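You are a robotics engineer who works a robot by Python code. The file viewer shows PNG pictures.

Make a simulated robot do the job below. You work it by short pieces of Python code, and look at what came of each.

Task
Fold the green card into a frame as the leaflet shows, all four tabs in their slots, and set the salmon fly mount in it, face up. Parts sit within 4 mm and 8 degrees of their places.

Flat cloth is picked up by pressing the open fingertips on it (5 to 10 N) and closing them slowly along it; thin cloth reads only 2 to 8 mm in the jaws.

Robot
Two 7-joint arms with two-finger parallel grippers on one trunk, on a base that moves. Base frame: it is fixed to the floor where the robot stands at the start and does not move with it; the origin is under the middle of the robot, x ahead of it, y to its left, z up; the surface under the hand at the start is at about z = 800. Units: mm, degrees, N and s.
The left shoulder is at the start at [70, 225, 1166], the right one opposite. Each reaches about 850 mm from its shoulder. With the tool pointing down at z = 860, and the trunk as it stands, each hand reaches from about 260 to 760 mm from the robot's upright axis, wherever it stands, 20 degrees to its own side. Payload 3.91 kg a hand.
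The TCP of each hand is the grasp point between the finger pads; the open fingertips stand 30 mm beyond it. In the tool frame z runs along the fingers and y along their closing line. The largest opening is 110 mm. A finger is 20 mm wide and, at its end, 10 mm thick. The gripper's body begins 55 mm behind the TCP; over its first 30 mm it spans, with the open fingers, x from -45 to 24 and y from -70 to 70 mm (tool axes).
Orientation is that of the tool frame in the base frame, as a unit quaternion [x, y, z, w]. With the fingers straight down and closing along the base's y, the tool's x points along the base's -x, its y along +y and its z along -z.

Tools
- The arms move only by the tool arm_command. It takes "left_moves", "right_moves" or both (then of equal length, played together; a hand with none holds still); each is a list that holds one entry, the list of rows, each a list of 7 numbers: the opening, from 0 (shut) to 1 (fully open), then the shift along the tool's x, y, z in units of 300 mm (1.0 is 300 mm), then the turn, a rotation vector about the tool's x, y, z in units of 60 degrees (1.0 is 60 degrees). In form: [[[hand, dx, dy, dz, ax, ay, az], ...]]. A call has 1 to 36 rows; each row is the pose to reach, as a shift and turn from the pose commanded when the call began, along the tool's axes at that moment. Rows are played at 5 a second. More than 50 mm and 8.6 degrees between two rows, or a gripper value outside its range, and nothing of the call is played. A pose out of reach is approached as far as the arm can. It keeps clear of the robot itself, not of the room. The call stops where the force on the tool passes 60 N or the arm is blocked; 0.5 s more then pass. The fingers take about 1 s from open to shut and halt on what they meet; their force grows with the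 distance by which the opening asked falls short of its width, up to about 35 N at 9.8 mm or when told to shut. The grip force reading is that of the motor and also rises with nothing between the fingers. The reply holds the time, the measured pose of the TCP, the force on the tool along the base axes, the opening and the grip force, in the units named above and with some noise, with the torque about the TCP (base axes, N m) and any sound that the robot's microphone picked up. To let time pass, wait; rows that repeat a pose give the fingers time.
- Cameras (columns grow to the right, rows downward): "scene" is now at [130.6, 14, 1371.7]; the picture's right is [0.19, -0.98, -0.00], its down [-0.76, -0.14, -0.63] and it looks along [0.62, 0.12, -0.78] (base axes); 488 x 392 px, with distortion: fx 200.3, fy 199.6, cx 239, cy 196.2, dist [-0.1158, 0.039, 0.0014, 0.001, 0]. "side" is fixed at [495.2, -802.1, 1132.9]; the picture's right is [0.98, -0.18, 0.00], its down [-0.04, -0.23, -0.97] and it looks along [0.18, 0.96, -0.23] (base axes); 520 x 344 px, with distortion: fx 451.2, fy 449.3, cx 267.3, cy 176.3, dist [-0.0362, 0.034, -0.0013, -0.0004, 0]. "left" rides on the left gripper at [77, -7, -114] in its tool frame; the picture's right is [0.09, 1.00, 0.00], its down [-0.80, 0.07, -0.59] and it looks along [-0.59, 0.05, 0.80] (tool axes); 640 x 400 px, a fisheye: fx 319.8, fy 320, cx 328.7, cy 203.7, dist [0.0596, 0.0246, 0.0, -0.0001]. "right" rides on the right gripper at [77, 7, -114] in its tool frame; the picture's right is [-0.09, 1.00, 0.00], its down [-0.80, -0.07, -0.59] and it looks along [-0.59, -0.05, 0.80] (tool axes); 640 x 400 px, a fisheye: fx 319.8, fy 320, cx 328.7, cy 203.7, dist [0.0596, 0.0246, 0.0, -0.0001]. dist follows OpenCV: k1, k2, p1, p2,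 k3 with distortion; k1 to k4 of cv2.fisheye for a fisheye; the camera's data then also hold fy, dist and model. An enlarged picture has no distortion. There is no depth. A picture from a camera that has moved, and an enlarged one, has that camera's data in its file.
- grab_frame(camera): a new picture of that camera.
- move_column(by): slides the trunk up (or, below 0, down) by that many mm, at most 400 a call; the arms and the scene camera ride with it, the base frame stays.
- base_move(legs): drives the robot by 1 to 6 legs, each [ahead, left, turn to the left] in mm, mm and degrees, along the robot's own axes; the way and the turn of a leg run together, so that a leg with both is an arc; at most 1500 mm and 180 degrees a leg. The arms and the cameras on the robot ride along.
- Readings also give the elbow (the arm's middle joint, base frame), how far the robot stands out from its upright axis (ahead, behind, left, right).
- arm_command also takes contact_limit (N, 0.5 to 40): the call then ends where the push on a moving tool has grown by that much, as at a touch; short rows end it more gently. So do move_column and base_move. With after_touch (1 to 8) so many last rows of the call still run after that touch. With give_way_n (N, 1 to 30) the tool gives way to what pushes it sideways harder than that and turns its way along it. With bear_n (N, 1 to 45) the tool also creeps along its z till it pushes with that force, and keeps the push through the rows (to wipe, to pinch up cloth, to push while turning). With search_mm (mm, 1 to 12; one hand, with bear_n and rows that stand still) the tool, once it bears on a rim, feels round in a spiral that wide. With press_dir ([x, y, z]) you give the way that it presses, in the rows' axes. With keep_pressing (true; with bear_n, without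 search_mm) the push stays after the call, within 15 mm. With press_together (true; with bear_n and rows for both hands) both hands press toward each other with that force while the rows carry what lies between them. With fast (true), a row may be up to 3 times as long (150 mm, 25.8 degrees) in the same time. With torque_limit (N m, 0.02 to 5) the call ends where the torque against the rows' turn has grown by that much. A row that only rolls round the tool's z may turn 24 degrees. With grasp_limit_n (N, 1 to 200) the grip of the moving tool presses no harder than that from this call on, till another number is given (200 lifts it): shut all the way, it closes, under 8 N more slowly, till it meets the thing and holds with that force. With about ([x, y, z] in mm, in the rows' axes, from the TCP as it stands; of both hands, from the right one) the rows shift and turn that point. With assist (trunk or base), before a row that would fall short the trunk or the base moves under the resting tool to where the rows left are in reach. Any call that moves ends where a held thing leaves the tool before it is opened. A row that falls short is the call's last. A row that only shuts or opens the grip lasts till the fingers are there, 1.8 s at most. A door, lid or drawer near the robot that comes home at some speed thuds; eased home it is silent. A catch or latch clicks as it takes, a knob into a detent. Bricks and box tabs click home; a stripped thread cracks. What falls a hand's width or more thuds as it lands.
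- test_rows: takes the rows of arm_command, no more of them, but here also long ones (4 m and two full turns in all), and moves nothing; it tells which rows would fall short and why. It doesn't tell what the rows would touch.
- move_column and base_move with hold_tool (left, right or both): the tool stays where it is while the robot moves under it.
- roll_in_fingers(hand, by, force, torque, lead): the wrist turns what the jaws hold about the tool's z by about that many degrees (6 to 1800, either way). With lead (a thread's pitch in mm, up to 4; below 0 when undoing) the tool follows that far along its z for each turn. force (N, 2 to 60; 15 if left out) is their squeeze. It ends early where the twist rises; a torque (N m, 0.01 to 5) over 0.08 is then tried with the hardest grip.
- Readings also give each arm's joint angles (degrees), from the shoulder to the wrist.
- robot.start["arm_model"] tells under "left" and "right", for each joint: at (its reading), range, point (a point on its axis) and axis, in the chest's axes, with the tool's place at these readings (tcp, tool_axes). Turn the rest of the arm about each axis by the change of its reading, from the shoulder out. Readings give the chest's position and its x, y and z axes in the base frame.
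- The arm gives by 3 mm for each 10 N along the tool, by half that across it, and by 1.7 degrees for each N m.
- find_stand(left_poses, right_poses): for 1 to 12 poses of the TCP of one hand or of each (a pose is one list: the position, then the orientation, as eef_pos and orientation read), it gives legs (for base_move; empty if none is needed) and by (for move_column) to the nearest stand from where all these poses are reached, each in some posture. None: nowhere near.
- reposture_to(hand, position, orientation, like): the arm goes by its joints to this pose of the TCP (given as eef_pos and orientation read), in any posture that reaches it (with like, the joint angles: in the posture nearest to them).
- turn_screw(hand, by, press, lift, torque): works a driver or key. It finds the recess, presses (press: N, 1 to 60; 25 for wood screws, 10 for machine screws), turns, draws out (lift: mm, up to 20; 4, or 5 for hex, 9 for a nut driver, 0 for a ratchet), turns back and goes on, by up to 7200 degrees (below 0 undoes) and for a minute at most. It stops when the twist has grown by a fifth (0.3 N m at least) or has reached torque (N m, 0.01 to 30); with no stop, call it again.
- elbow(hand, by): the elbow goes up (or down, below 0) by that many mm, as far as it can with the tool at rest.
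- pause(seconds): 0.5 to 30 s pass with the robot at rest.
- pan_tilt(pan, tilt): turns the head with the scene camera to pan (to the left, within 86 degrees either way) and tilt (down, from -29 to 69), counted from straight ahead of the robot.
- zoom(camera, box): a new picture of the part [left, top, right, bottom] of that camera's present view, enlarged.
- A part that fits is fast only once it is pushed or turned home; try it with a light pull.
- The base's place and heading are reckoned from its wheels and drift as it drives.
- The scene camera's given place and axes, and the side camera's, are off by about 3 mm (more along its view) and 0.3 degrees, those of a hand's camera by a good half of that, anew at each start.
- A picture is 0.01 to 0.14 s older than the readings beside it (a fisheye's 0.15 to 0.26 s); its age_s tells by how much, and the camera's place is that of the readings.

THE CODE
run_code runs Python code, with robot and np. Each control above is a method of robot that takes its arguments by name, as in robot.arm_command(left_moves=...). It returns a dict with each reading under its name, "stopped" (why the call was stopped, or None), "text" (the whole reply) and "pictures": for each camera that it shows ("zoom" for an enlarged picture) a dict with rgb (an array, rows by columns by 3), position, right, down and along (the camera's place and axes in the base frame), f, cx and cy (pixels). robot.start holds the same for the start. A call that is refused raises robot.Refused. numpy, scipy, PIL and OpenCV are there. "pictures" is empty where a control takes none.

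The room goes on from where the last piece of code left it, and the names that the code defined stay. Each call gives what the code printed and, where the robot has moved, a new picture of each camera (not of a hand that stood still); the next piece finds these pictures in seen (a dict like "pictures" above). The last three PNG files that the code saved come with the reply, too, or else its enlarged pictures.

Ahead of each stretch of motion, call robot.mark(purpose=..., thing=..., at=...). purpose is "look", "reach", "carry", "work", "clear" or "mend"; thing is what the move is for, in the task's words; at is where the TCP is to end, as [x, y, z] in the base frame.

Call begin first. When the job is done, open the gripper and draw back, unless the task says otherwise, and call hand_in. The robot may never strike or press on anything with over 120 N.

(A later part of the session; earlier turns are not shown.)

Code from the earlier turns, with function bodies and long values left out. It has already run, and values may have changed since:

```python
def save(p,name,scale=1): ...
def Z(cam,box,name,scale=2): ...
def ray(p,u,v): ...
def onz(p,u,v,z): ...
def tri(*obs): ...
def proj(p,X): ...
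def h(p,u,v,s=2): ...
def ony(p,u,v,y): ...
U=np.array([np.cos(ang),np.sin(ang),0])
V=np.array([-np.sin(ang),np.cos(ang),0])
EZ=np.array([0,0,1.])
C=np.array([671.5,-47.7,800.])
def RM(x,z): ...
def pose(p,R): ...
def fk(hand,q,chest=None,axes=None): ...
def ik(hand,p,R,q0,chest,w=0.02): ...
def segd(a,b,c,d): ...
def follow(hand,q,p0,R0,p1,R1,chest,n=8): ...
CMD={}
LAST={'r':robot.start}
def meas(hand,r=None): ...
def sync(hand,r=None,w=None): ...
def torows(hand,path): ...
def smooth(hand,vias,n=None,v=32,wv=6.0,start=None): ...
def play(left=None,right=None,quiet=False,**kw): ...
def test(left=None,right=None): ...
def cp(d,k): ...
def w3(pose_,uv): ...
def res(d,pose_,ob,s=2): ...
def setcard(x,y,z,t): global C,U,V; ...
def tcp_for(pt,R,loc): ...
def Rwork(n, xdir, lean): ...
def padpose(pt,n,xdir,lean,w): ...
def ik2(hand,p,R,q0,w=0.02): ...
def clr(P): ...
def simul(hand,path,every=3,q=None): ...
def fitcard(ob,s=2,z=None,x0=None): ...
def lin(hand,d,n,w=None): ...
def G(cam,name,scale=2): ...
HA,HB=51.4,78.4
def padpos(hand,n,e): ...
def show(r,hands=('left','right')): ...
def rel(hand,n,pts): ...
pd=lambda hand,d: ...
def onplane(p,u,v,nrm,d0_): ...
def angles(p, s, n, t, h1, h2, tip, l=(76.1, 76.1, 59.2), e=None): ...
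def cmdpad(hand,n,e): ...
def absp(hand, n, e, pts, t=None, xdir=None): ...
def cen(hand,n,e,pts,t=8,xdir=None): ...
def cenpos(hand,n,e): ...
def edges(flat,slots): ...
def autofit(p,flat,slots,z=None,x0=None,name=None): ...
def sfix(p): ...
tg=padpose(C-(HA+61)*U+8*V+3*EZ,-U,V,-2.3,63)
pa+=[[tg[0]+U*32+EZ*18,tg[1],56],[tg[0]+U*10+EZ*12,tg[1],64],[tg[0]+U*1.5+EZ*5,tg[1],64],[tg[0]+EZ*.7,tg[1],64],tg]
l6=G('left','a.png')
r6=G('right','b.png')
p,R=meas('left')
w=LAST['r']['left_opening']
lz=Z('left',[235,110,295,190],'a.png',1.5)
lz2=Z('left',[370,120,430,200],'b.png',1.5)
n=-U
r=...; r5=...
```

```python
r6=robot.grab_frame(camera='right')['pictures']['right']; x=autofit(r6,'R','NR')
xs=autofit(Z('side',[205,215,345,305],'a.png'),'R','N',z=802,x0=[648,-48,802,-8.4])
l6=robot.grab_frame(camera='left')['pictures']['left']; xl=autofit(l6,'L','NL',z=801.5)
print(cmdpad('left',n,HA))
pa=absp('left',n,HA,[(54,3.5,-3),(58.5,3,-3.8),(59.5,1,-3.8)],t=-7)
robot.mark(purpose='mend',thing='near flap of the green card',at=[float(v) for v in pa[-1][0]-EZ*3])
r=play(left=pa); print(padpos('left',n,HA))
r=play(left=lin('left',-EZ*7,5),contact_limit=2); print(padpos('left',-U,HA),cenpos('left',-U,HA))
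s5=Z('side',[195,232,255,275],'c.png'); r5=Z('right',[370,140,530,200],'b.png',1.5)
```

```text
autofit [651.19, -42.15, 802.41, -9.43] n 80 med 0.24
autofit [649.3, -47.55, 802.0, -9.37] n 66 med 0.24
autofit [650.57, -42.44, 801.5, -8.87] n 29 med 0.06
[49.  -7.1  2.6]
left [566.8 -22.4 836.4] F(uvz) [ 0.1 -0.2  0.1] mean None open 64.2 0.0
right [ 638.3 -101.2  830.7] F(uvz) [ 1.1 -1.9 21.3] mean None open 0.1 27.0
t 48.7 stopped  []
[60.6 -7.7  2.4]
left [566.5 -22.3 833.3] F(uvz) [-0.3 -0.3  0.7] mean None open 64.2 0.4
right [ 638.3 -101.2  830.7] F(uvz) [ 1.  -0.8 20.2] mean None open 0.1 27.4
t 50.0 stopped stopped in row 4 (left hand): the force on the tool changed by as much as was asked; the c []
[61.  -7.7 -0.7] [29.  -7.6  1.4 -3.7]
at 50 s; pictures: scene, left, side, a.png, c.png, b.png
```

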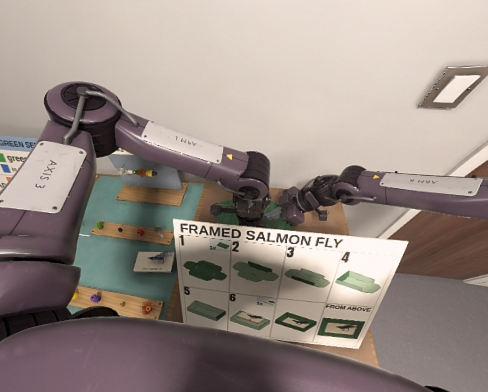

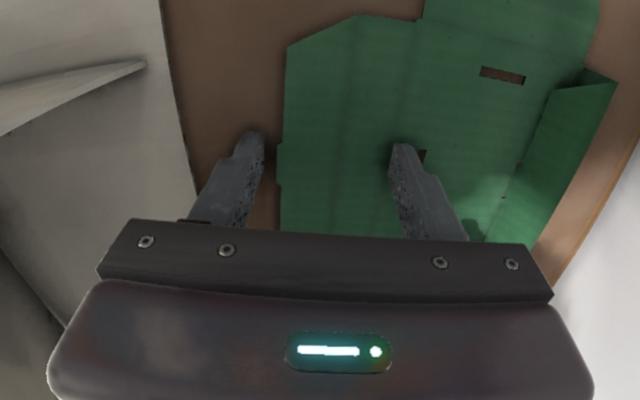

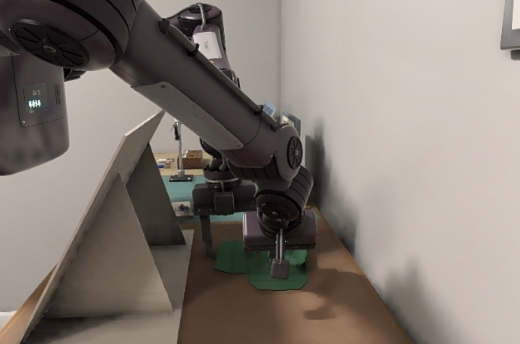

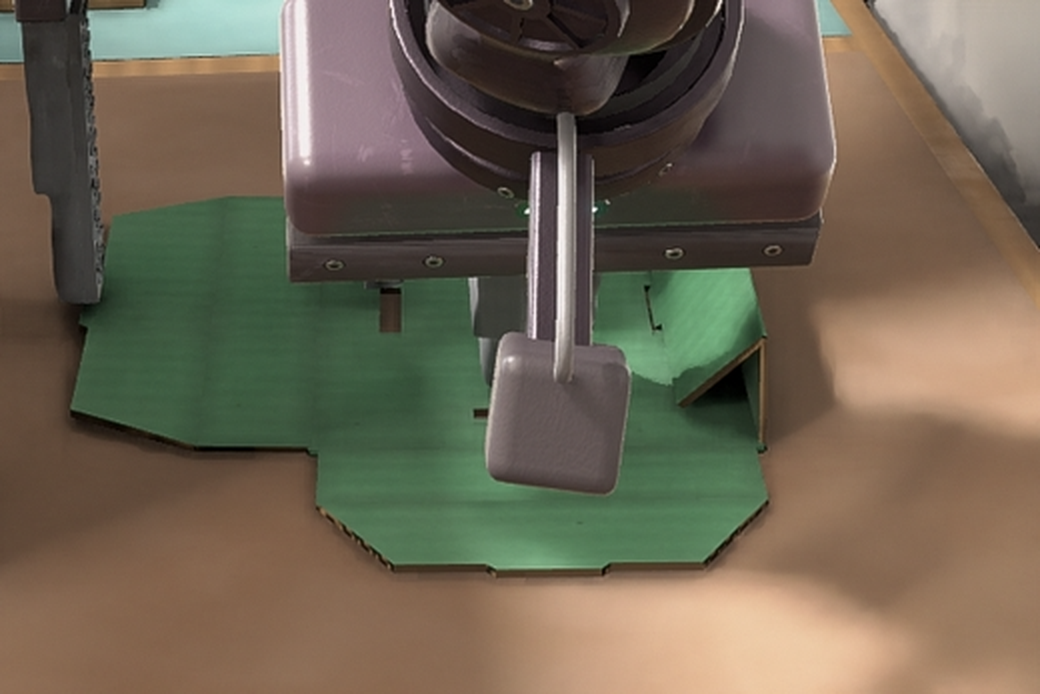

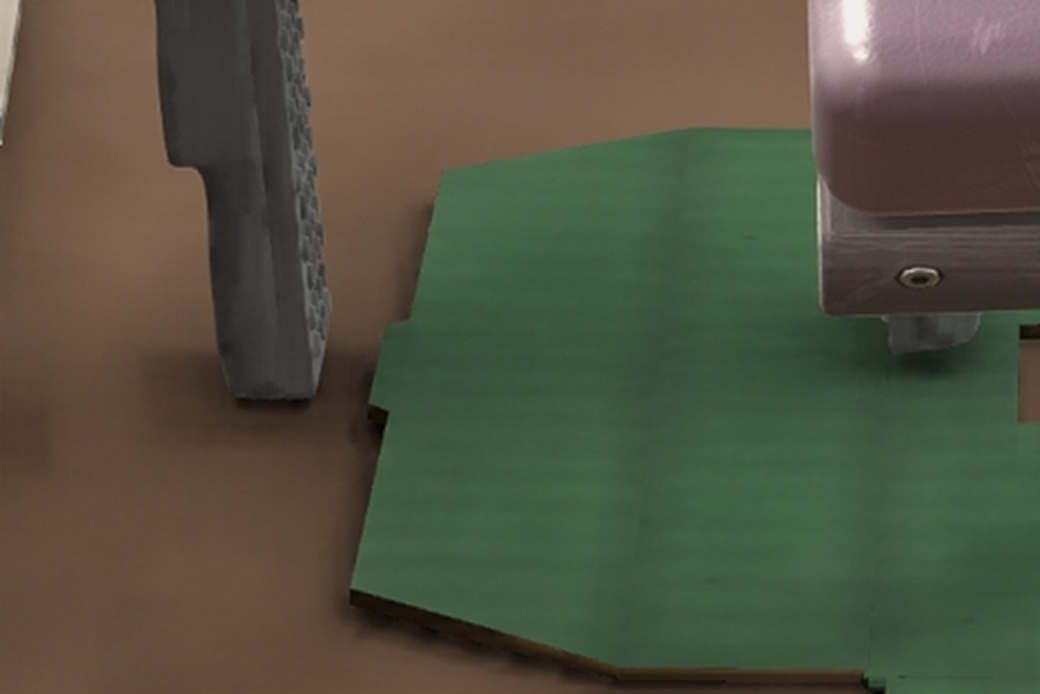

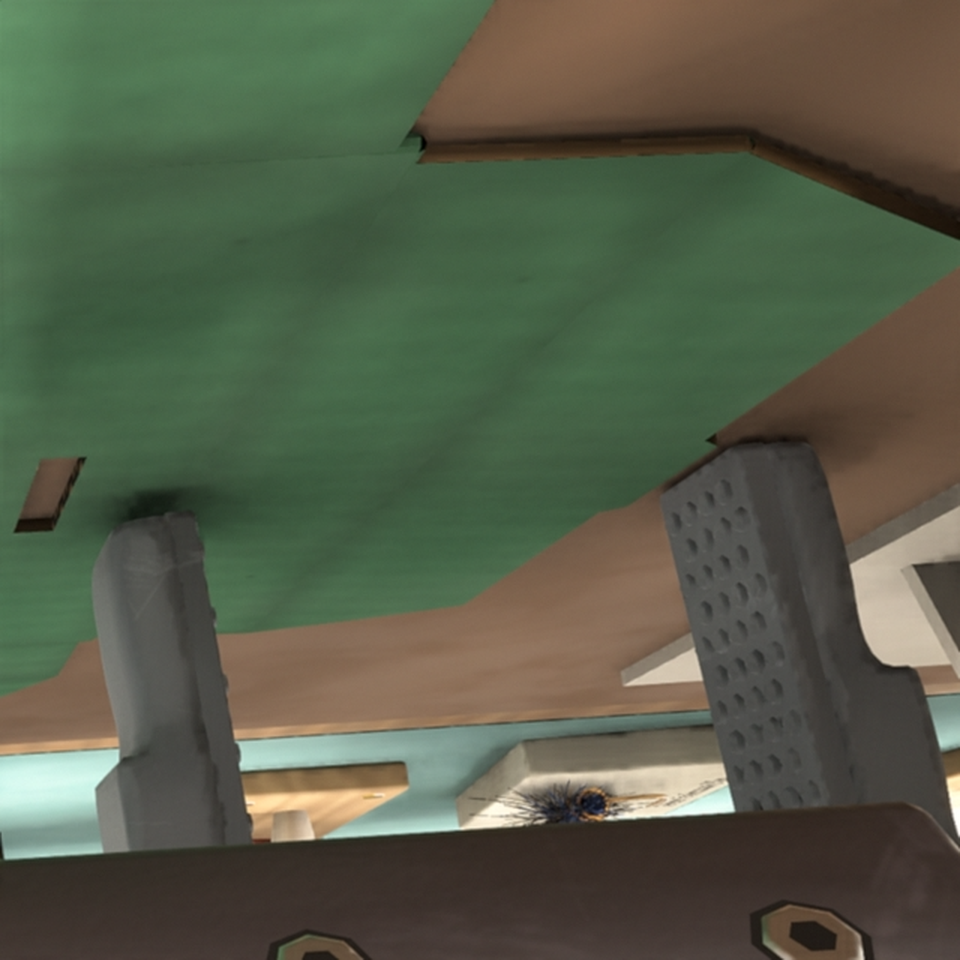

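```python
setcard(649.8,-41.6,802.3,-9.4); n=-U
u0,t0,z0=cmdpad('left',n,HA); print(u0,t0,z0)
robot.mark(purpose='work',thing='near flap of the green card',at=[float(v) for v in CMD['left'][0]-n*6+EZ*5])
r=play(left=absp('left',n,HA,[(u0-1.5,z0),(u0-2.8,z0),(u0-3,z0),(u0-3,z0)]),bear_n=6.5,press_dir=pd('left',-n)); print(padpos('left',n,HA))
s5=Z('side',[195,232,255,275],'a.png')
if np.array(r['left_ft_force'])@n>3:
    r=play(left=rel('left',n,[(0,0.5),(0,1.8),(0,3.6),(0,6)]),bear_n=7,press_dir=pd('left',-n)); print(padpos('left',n,HA))
    s5=Z('side',[195,232,255,275],'c.png'); r5=Z('right',[430,85,550,205],'b.png',1.5)
```

```text
63.9508519997837 -4.8575927221962205 -0.9786397459083673
left [573.9 -23.6 830.9] F(uvz) [-5.3 -0.9  0.8] mean None open 64.9 3.1
right [ 638.2 -101.2  830.7] F(uvz) [ 3.  -1.4 19.1] mean None open 0.1 26.8
t 50.9 stopped  []
[57.1 -5.3 -3.2]
left [573.2 -24.8 837.9] F(uvz) [-6.   1.  -0.3] mean None open 64.9 2.7
right [ 638.3 -101.2  830.7] F(uvz) [ 1.8 -1.4 19. ] mean None open 0.1 27.7
t 52.1 stopped  []
[57.6 -4.1  3.8]
at 52 s; pictures: scene, left, side, a.png, c.png, b.png
```

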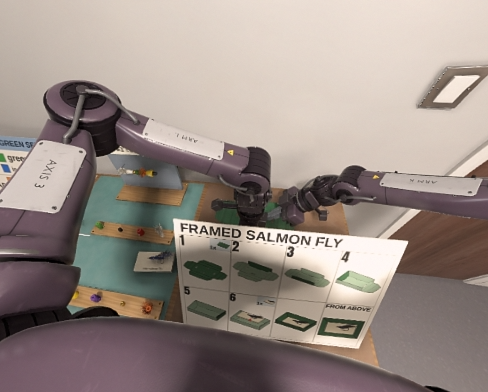

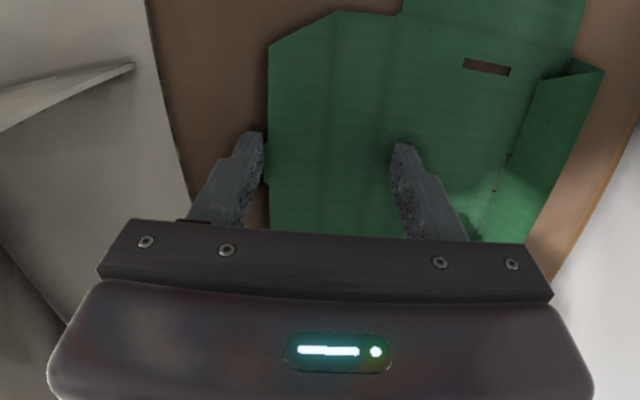

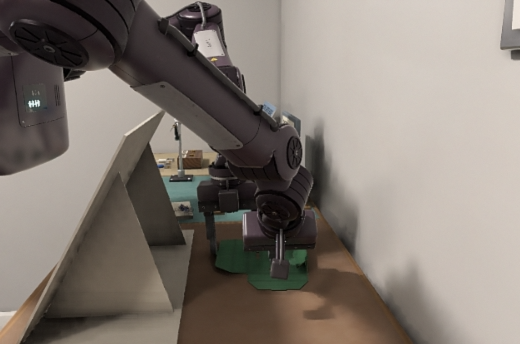

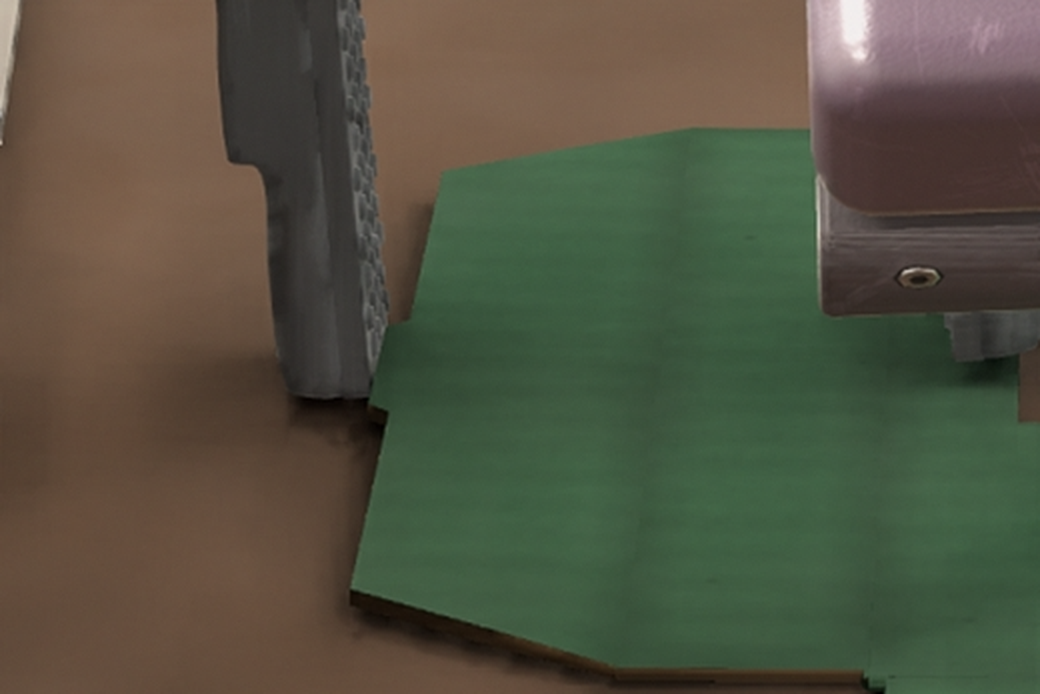

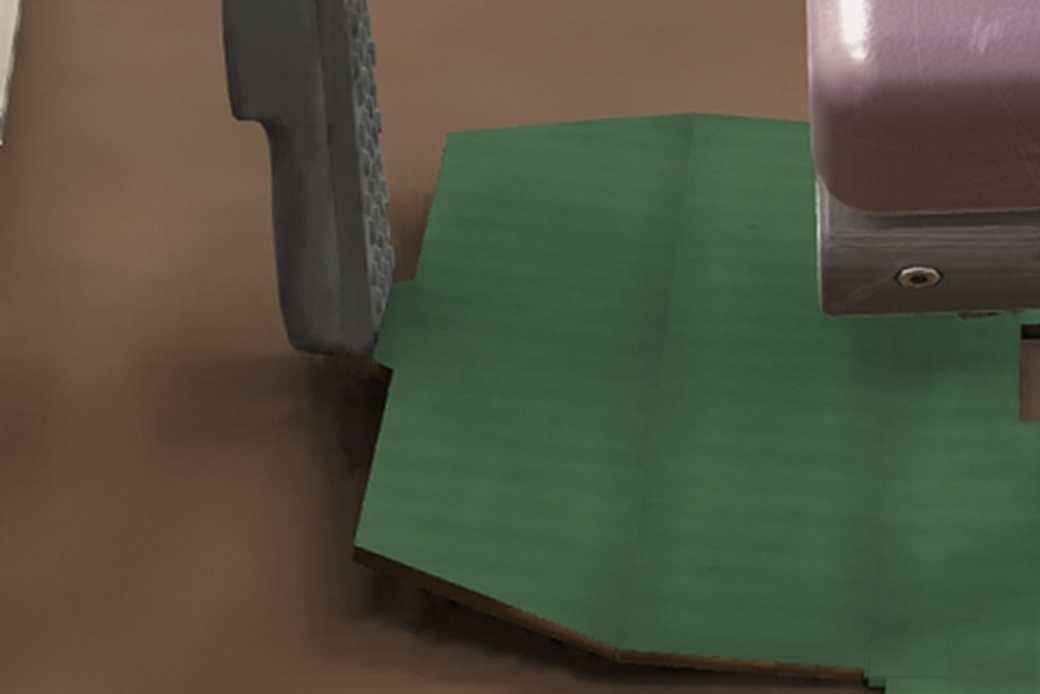

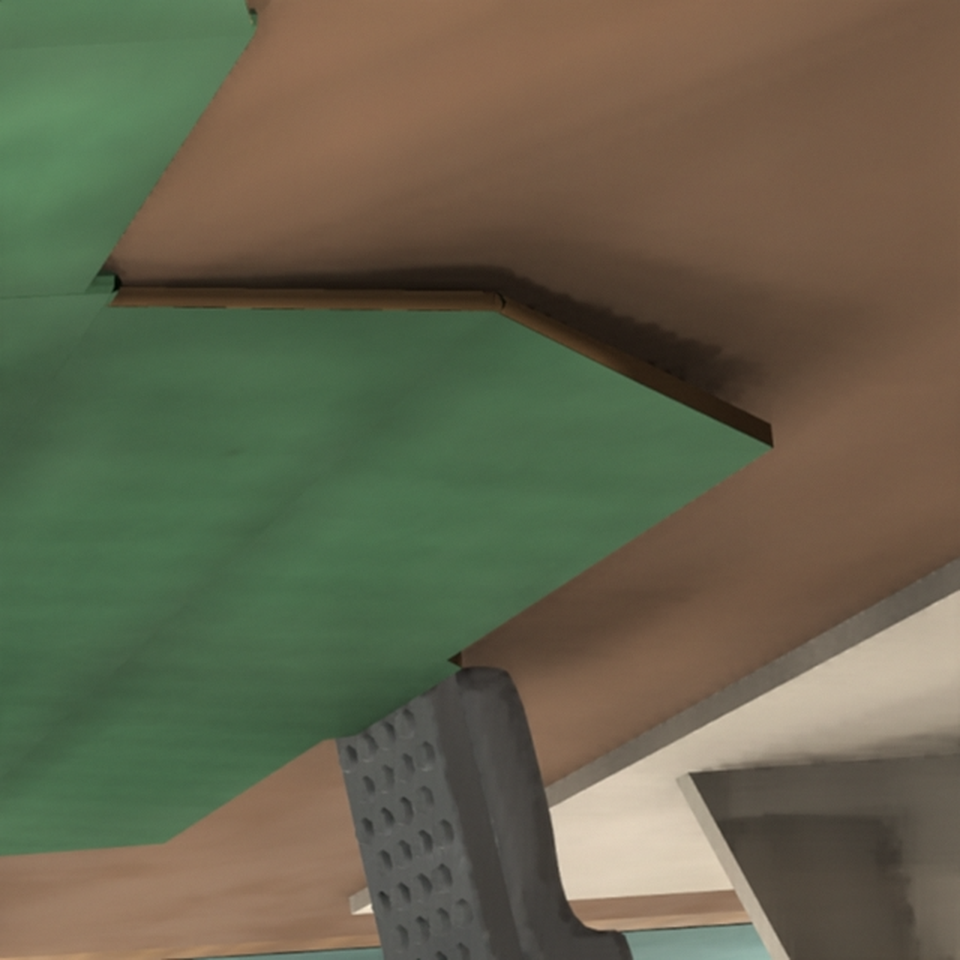

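```python
pa=rel('left',n,[(-0.9,3.4),(-2,8.1),(-3.8,13.1),(-6.2,17.6),(-9.3,21.6),(-13.5,25.4)])
pa+=cen('left',n,HA,[(10,35,-2,48),(7,37.5,0,28),(3,38,2,10),(-2,38,6,4.5),(-7,37.5,12,4.5),(-11.5,36.3,18,4.5),(-12.5,36,19.5,4.5)],t=-6)
pb_=cen('left',n,HA,[(-4.4,37,24,4.5),(3,35.1,27,4.5),(9.8,31,29,4.5),(14.1,25.8,31,4.5),(16.8,21,32,4.5)],t=-6)
q=simul('left',pa+pb_,6)
robot.mark(purpose='work',thing='near flap of the green card',at=[float(v) for v in pa[-1][0]])
r=play(left=pa); print(cenpos('left',n,HA))
r5=Z('right',[370,85,540,240],'b.png',1.5); l5=Z('left',[230,0,450,220],'a.png',1.5); s5=Z('side',[205,205,295,280],'c.png')
```

```text
left 5 [587. -27. 863.] err 0.0 [ 106.   17. -116.  103.  -66.    7.   83.] j5 [ 562.  -25. 1127.] clr 119 cam 153
left 11 [621. -31. 867.] err 0.0 [ 103.    6. -120.   74.  -74.   37.   63.] j5 [ 656.  -57. 1117.] clr 156 cam 228
left 17 [599. -27. 849.] err 0.0 [  99.   -3. -129.   60.  -80.   54.   52.] j5 [ 675.  -78. 1073.] clr 128 cam 246
left [626.4 -32.1 867.3] F(uvz) [-1.5  0.3  1. ] mean None open 4.4 0.8
right [ 638.6 -101.2  830.7] F(uvz) [ 1.8 -1.7 18.8] mean None open 0.1 27.6
t 55.1 stopped  []
[-17.   -5.5  36.6  18.9]
at 55 s; pictures: scene, left, side, b.png, a.png, c.png
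```

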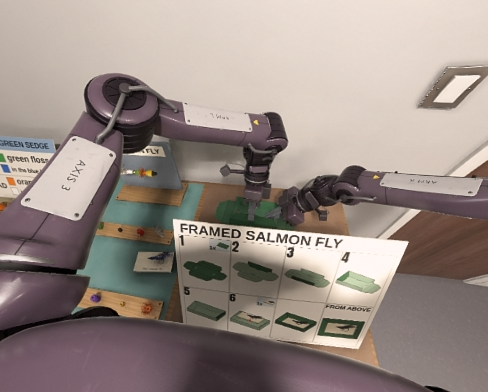

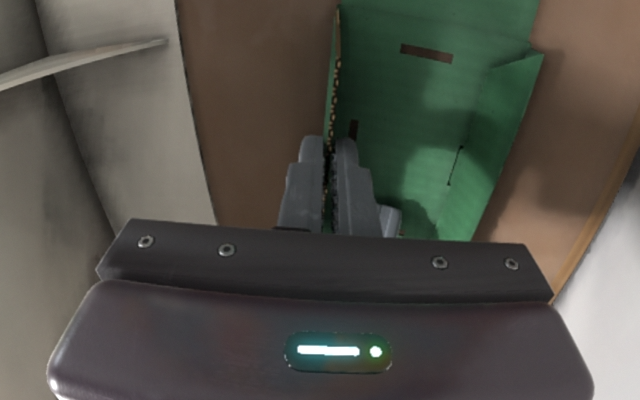

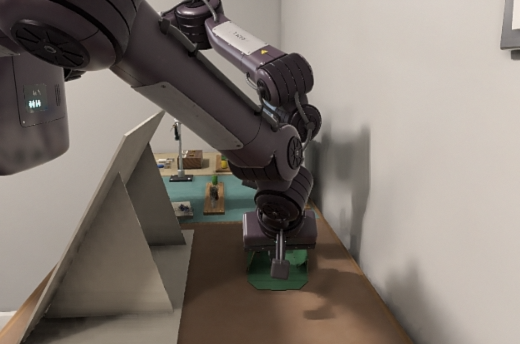

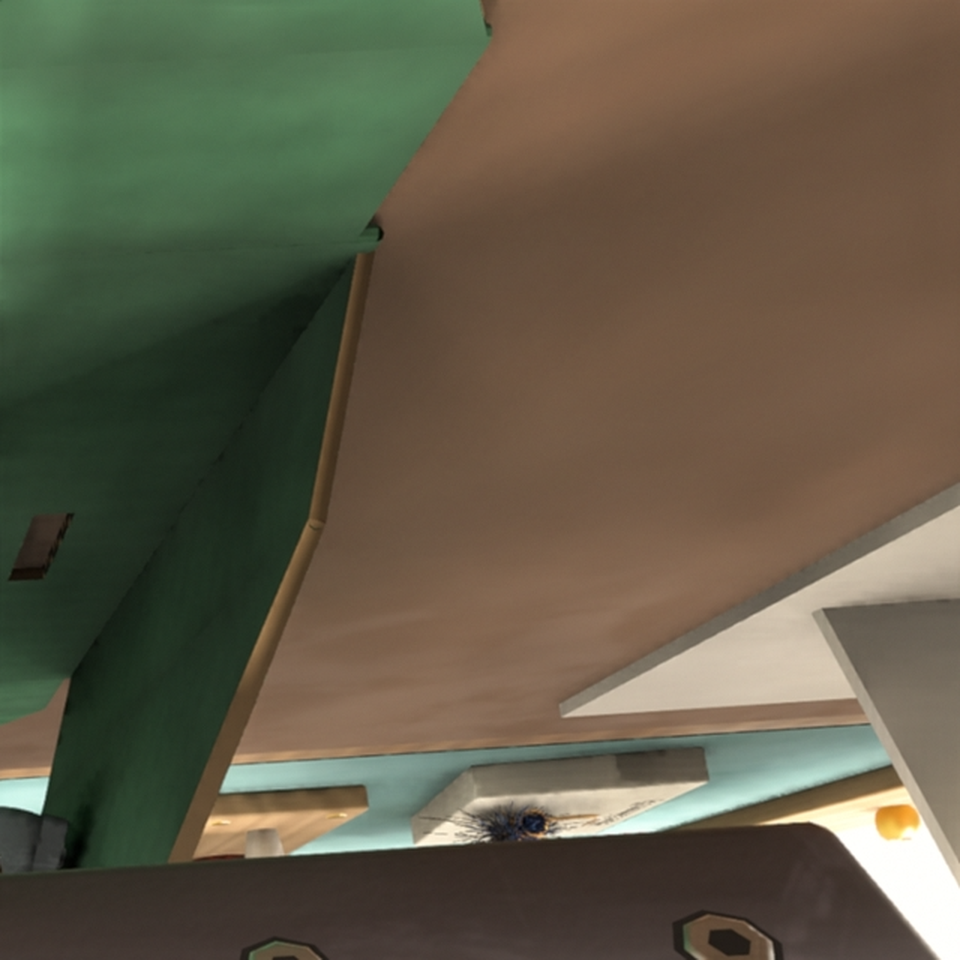

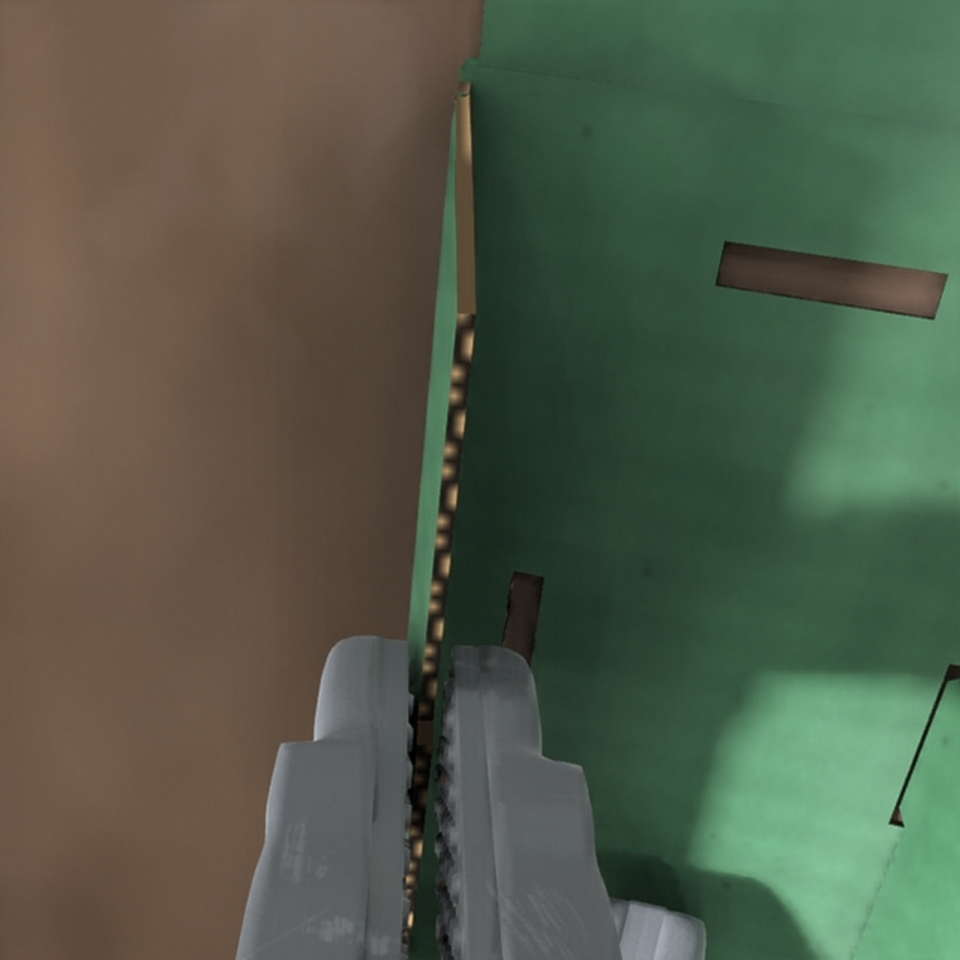

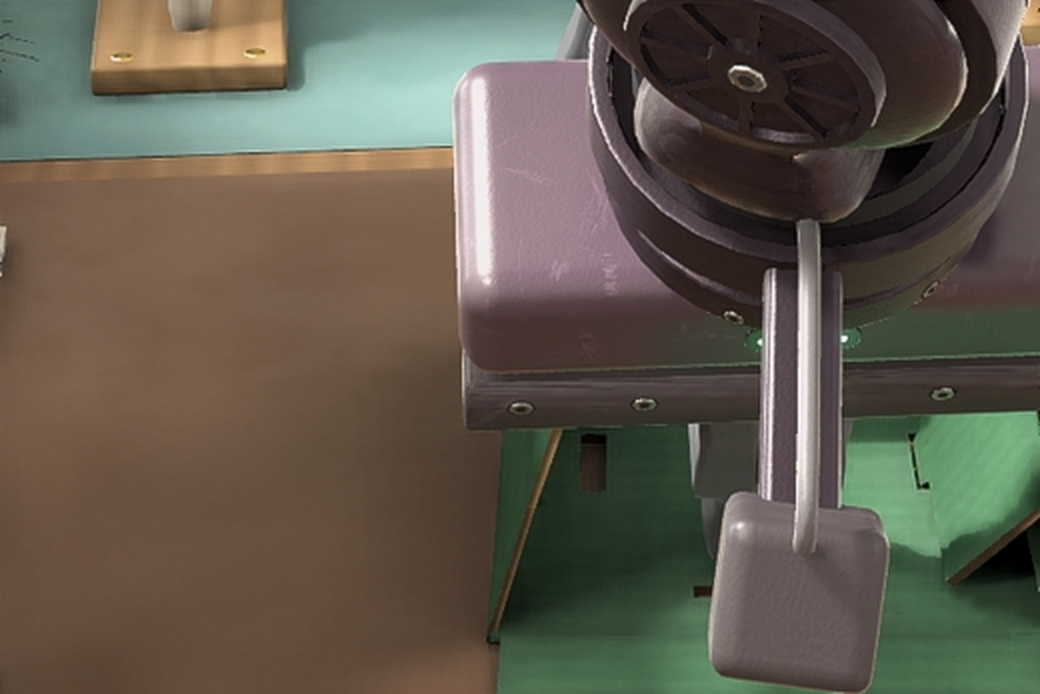

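```python
angles(r5,1.5,n,-V,(366,250),(318,524),(180,862),l=(76.1,76.1,60))
sync('left')
pb_=cen('left',n,HA,[(-9,37,22,4.5),(-1,36.3,26,4.5),(6,33.3,28.5,4.5),(11.5,28.6,30.5,4.5),(15,23.5,32,4.5),(16.5,20.5,32.5,4.5)],t=-6)
robot.mark(purpose='work',thing='outer crease of the near flap',at=[float(v) for v in pb_[-1][0]])
r=play(left=pb_); print(cenpos('left',n,HA))
r5=Z('right',[370,85,540,240],'b.png',1.5); s5=Z('side',[205,205,295,280],'c.png')
```

```text
pts [array([-0.8,  1.4]), array([-7.9, 25.9]), array([-18.3,  51.5])] L 25.6 27.6 th1 106.3 th2 5.8
left [599.8 -26.  850.9] F(uvz) [-0.2  0.3  3.3] mean None open 4.5 2.7
right [ 638.6 -101.2  830.7] F(uvz) [ 1.4 -1.3 19.3] mean None open 0.1 26.9
t 56.6 stopped  []
[16.5 -7.3 23.2 32.2]
at 57 s; pictures: scene, left, side, b.png, c.png
```

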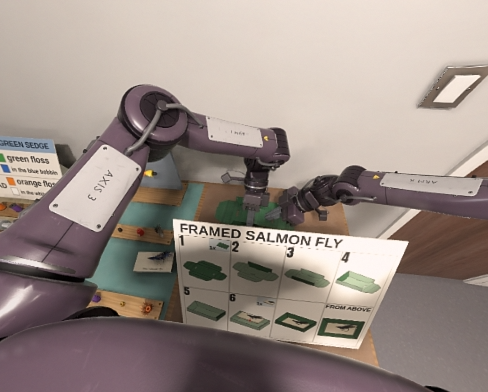

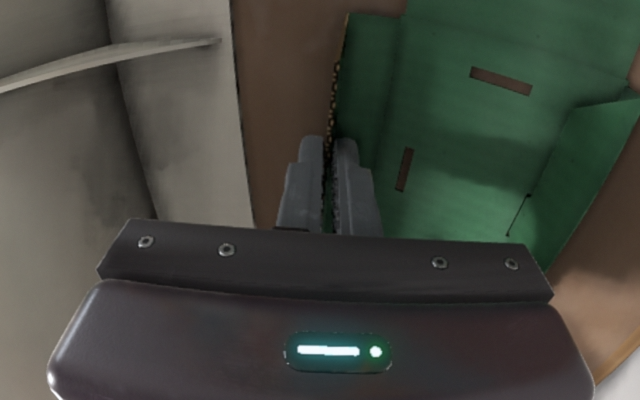

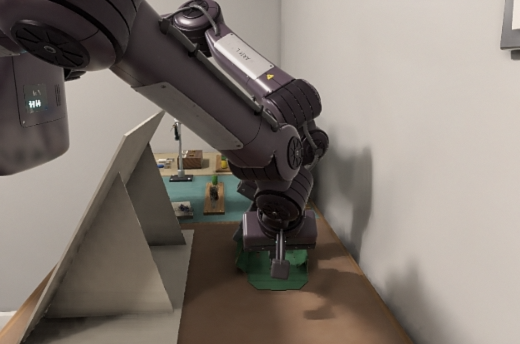

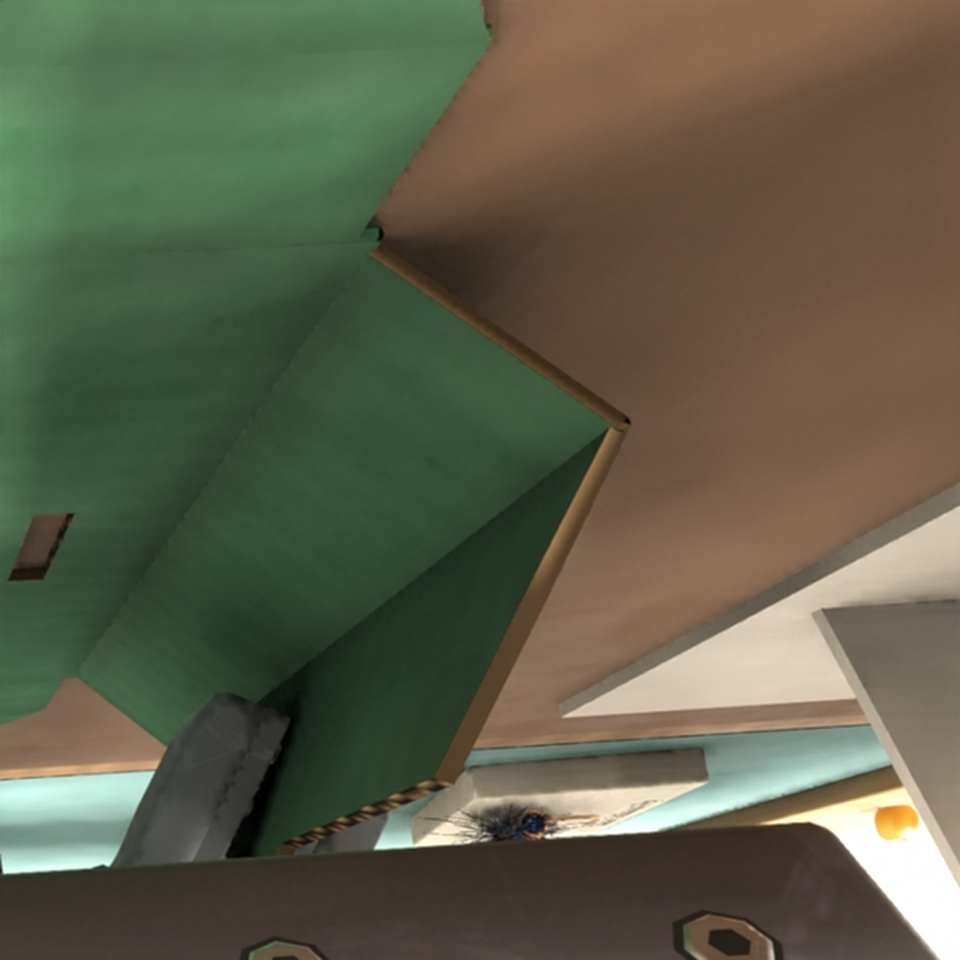

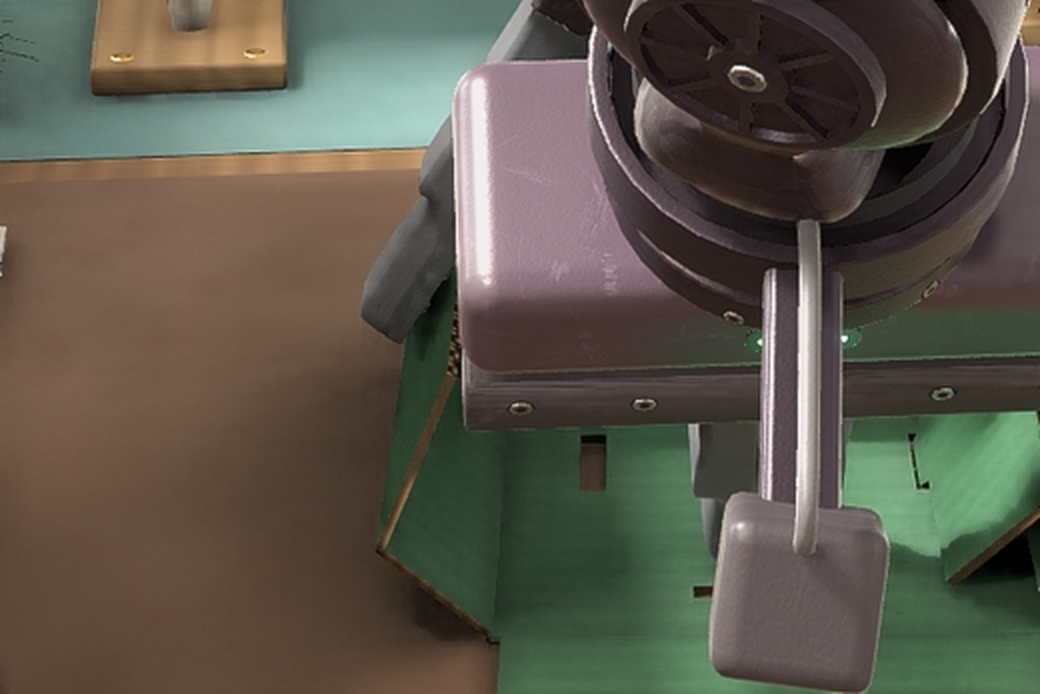

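```python
angles(r5,1.5,n,-V,(376,250),(621,425),(447,781))
pa=cen('left',n,HA,[(16.3,25,24.5,12),(16,30,16.5,12),(16,38,8.5,12),(16,49,2,12),(16.5,56,0,12),(17,56.5,0,0),(17,55.5,0,0)],t=-6)
robot.mark(purpose='reach',thing='top edge of the near flap',at=[float(v) for v in pa[-1][0]])
r=play(left=pa); print(cenpos('left',n,HA))
r5=Z('right',[370,85,540,240],'b.png',1.5); l5=Z('left',[230,0,450,220],'a.png',1.5); s5=Z('side',[205,205,295,280],'c.png')
```

```text
pts [array([0. , 1.5]), array([18.2, 18.6]), array([ 6.7, 45.3])] L 25.0 29.1 th1 43.4 th2 69.9
left [581.5 -22.1 887.6] F(uvz) [0.3 1.1 0.6] mean None open 0.0 26.8
right [ 638.5 -101.1  830.7] F(uvz) [ 1.5 -1.2 20.4] mean None open 0.1 27.2
t 59.0 stopped  []
[19.1 -8.  55.3 -0.1]
at 59 s; pictures: scene, left, side, b.png, a.png, c.png
```

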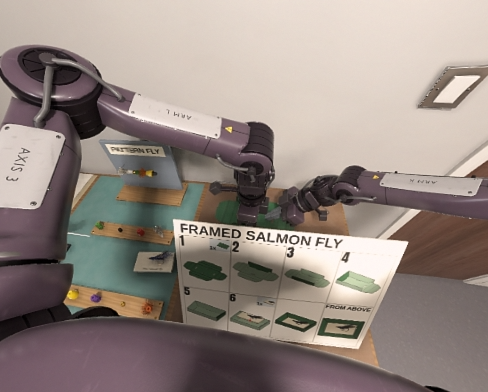

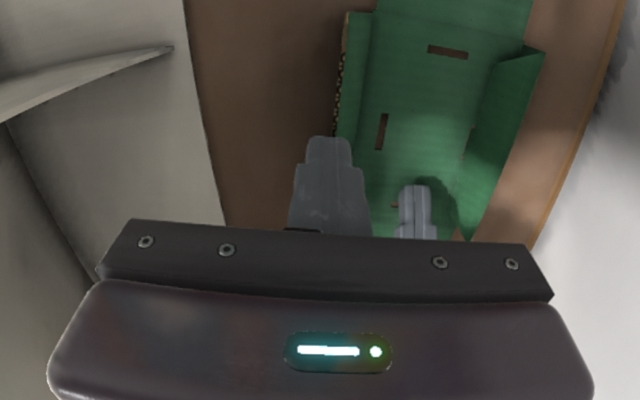

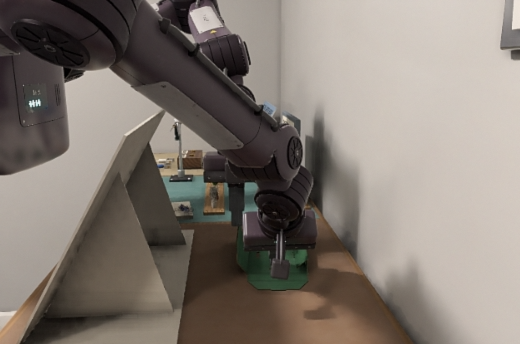

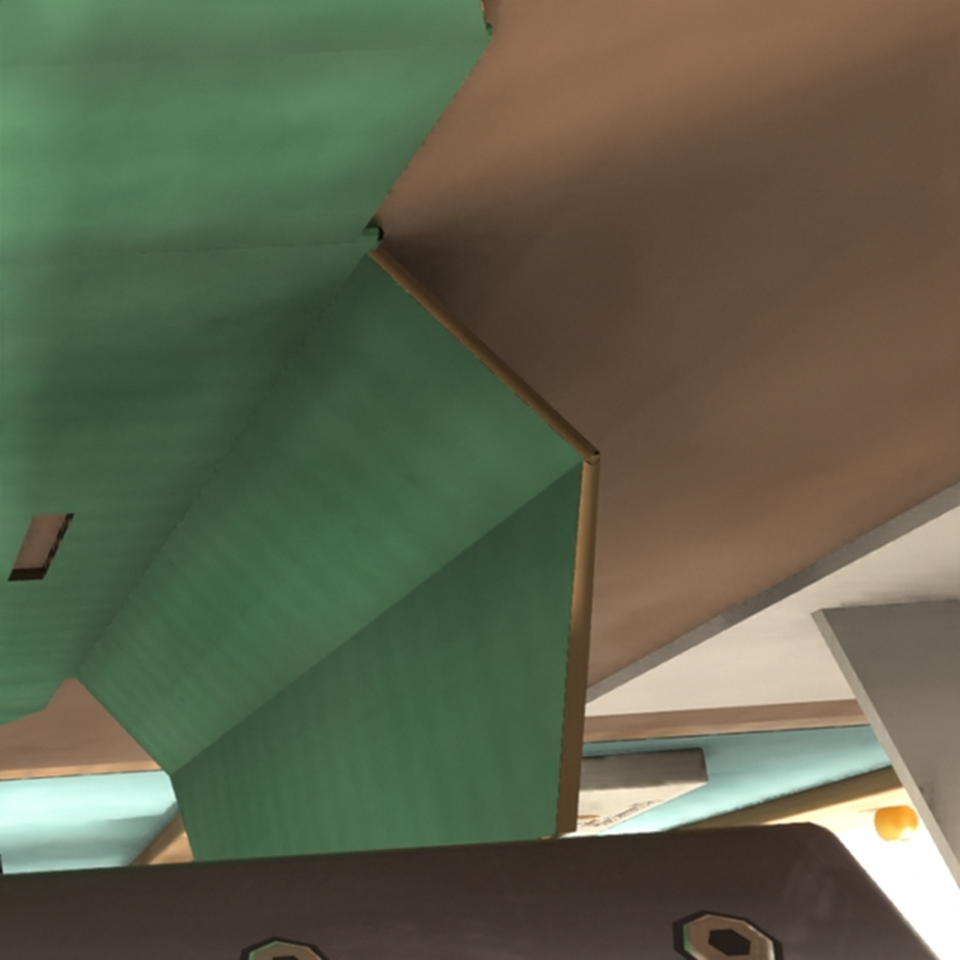

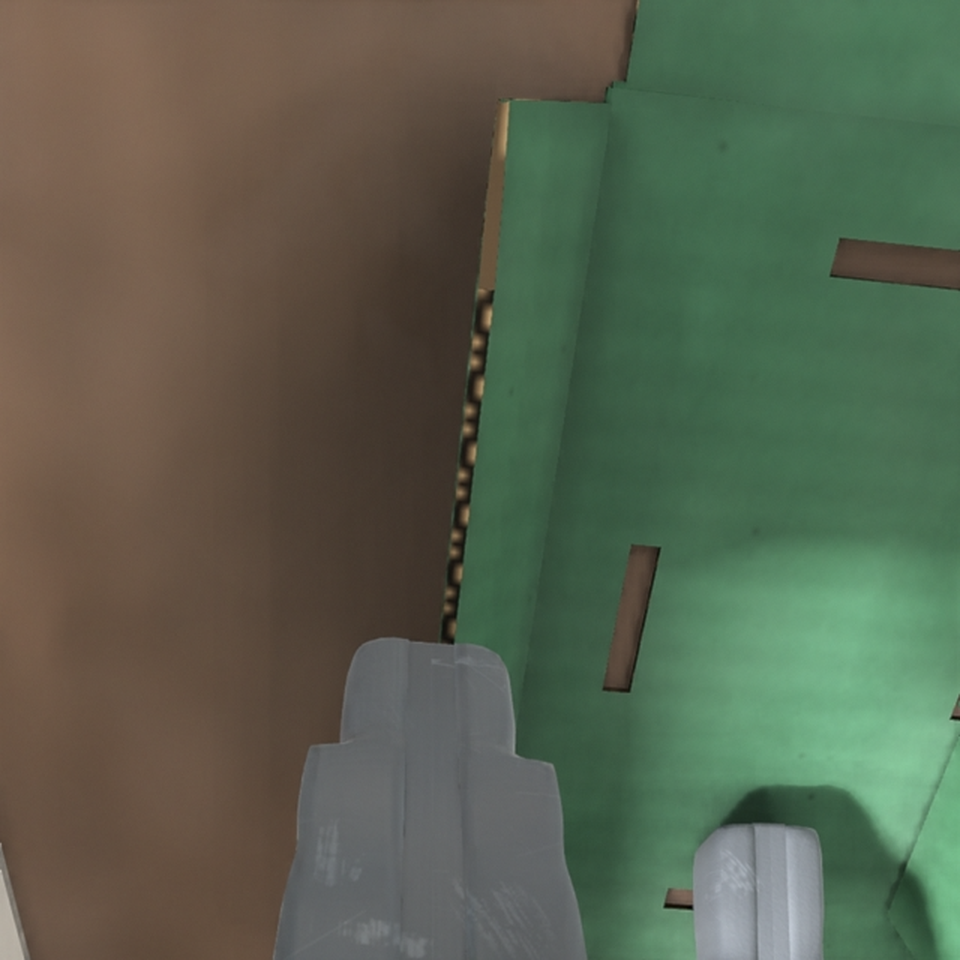

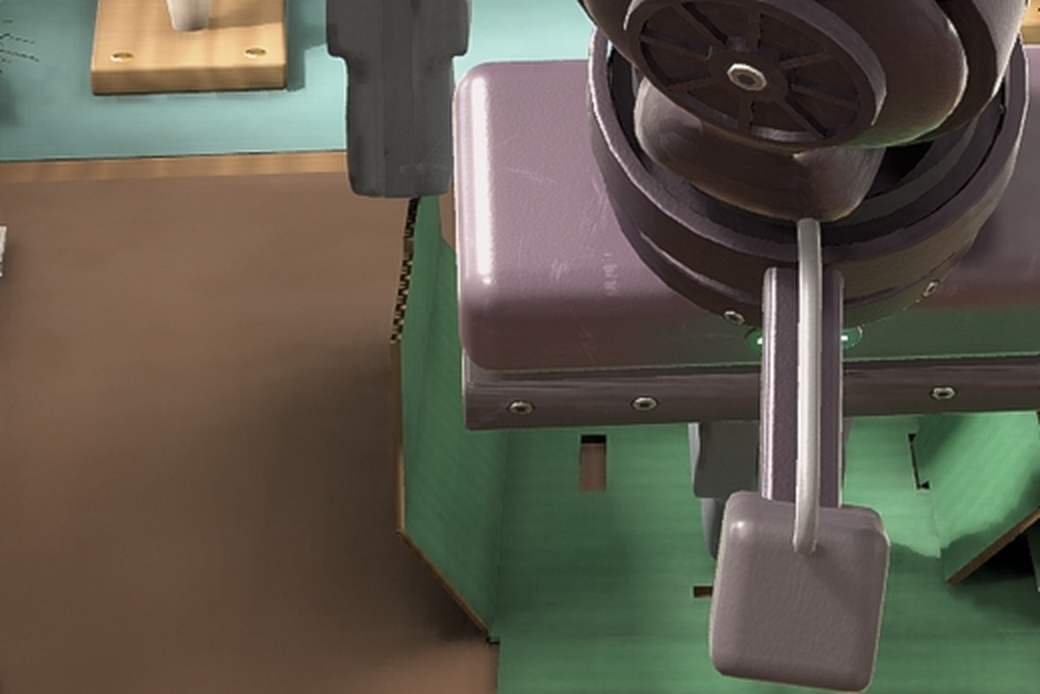

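```python
angles(r5,1.5,n,-V,(374,250),(592,458),(566,836))
sync('left')
ROLL=[(18,52),(16,49),(11,48.5),(4,48),(-3.5,46.5),(-12,43),(-20,36),(-26,27.5),(-29.8,21),(-31.6,14.8),(-31.6,9.8),(-30.6,6.9),(-30.2,6.2)]
pa=cen('left',n,HA,[(u,z,0,0) for u,z in ROLL],t=-7)
robot.mark(purpose='work',thing='near tab into its slot',at=[float(v) for v in pa[-1][0]])
r=play(left=pa); print(cenpos('left',n,HA))
r5=Z('right',[335,85,475,215],'b.png',1.5); l5=Z('left',[200,0,420,220],'a.png',1.5); s5=Z('side',[235,228,295,281],'c.png')
```

```text
pts [array([-0.1,  1.5]), array([15.4, 21.5]), array([16.6, 50.9])] L 25.3 29.4 th1 52.3 th2 35.3
left [633.2 -32.5 840.7] F(uvz) [2.1 0.2 3.8] mean None open 0.0 27.5
right [ 638.5 -101.1  830.7] F(uvz) [ 1.7 -1.5 19.6] mean None open 0.1 27.5
t 61.9 stopped  []
[-33.6  -6.3   8.4  -0.2]
at 62 s; pictures: scene, left, side, b.png, a.png, c.png
```

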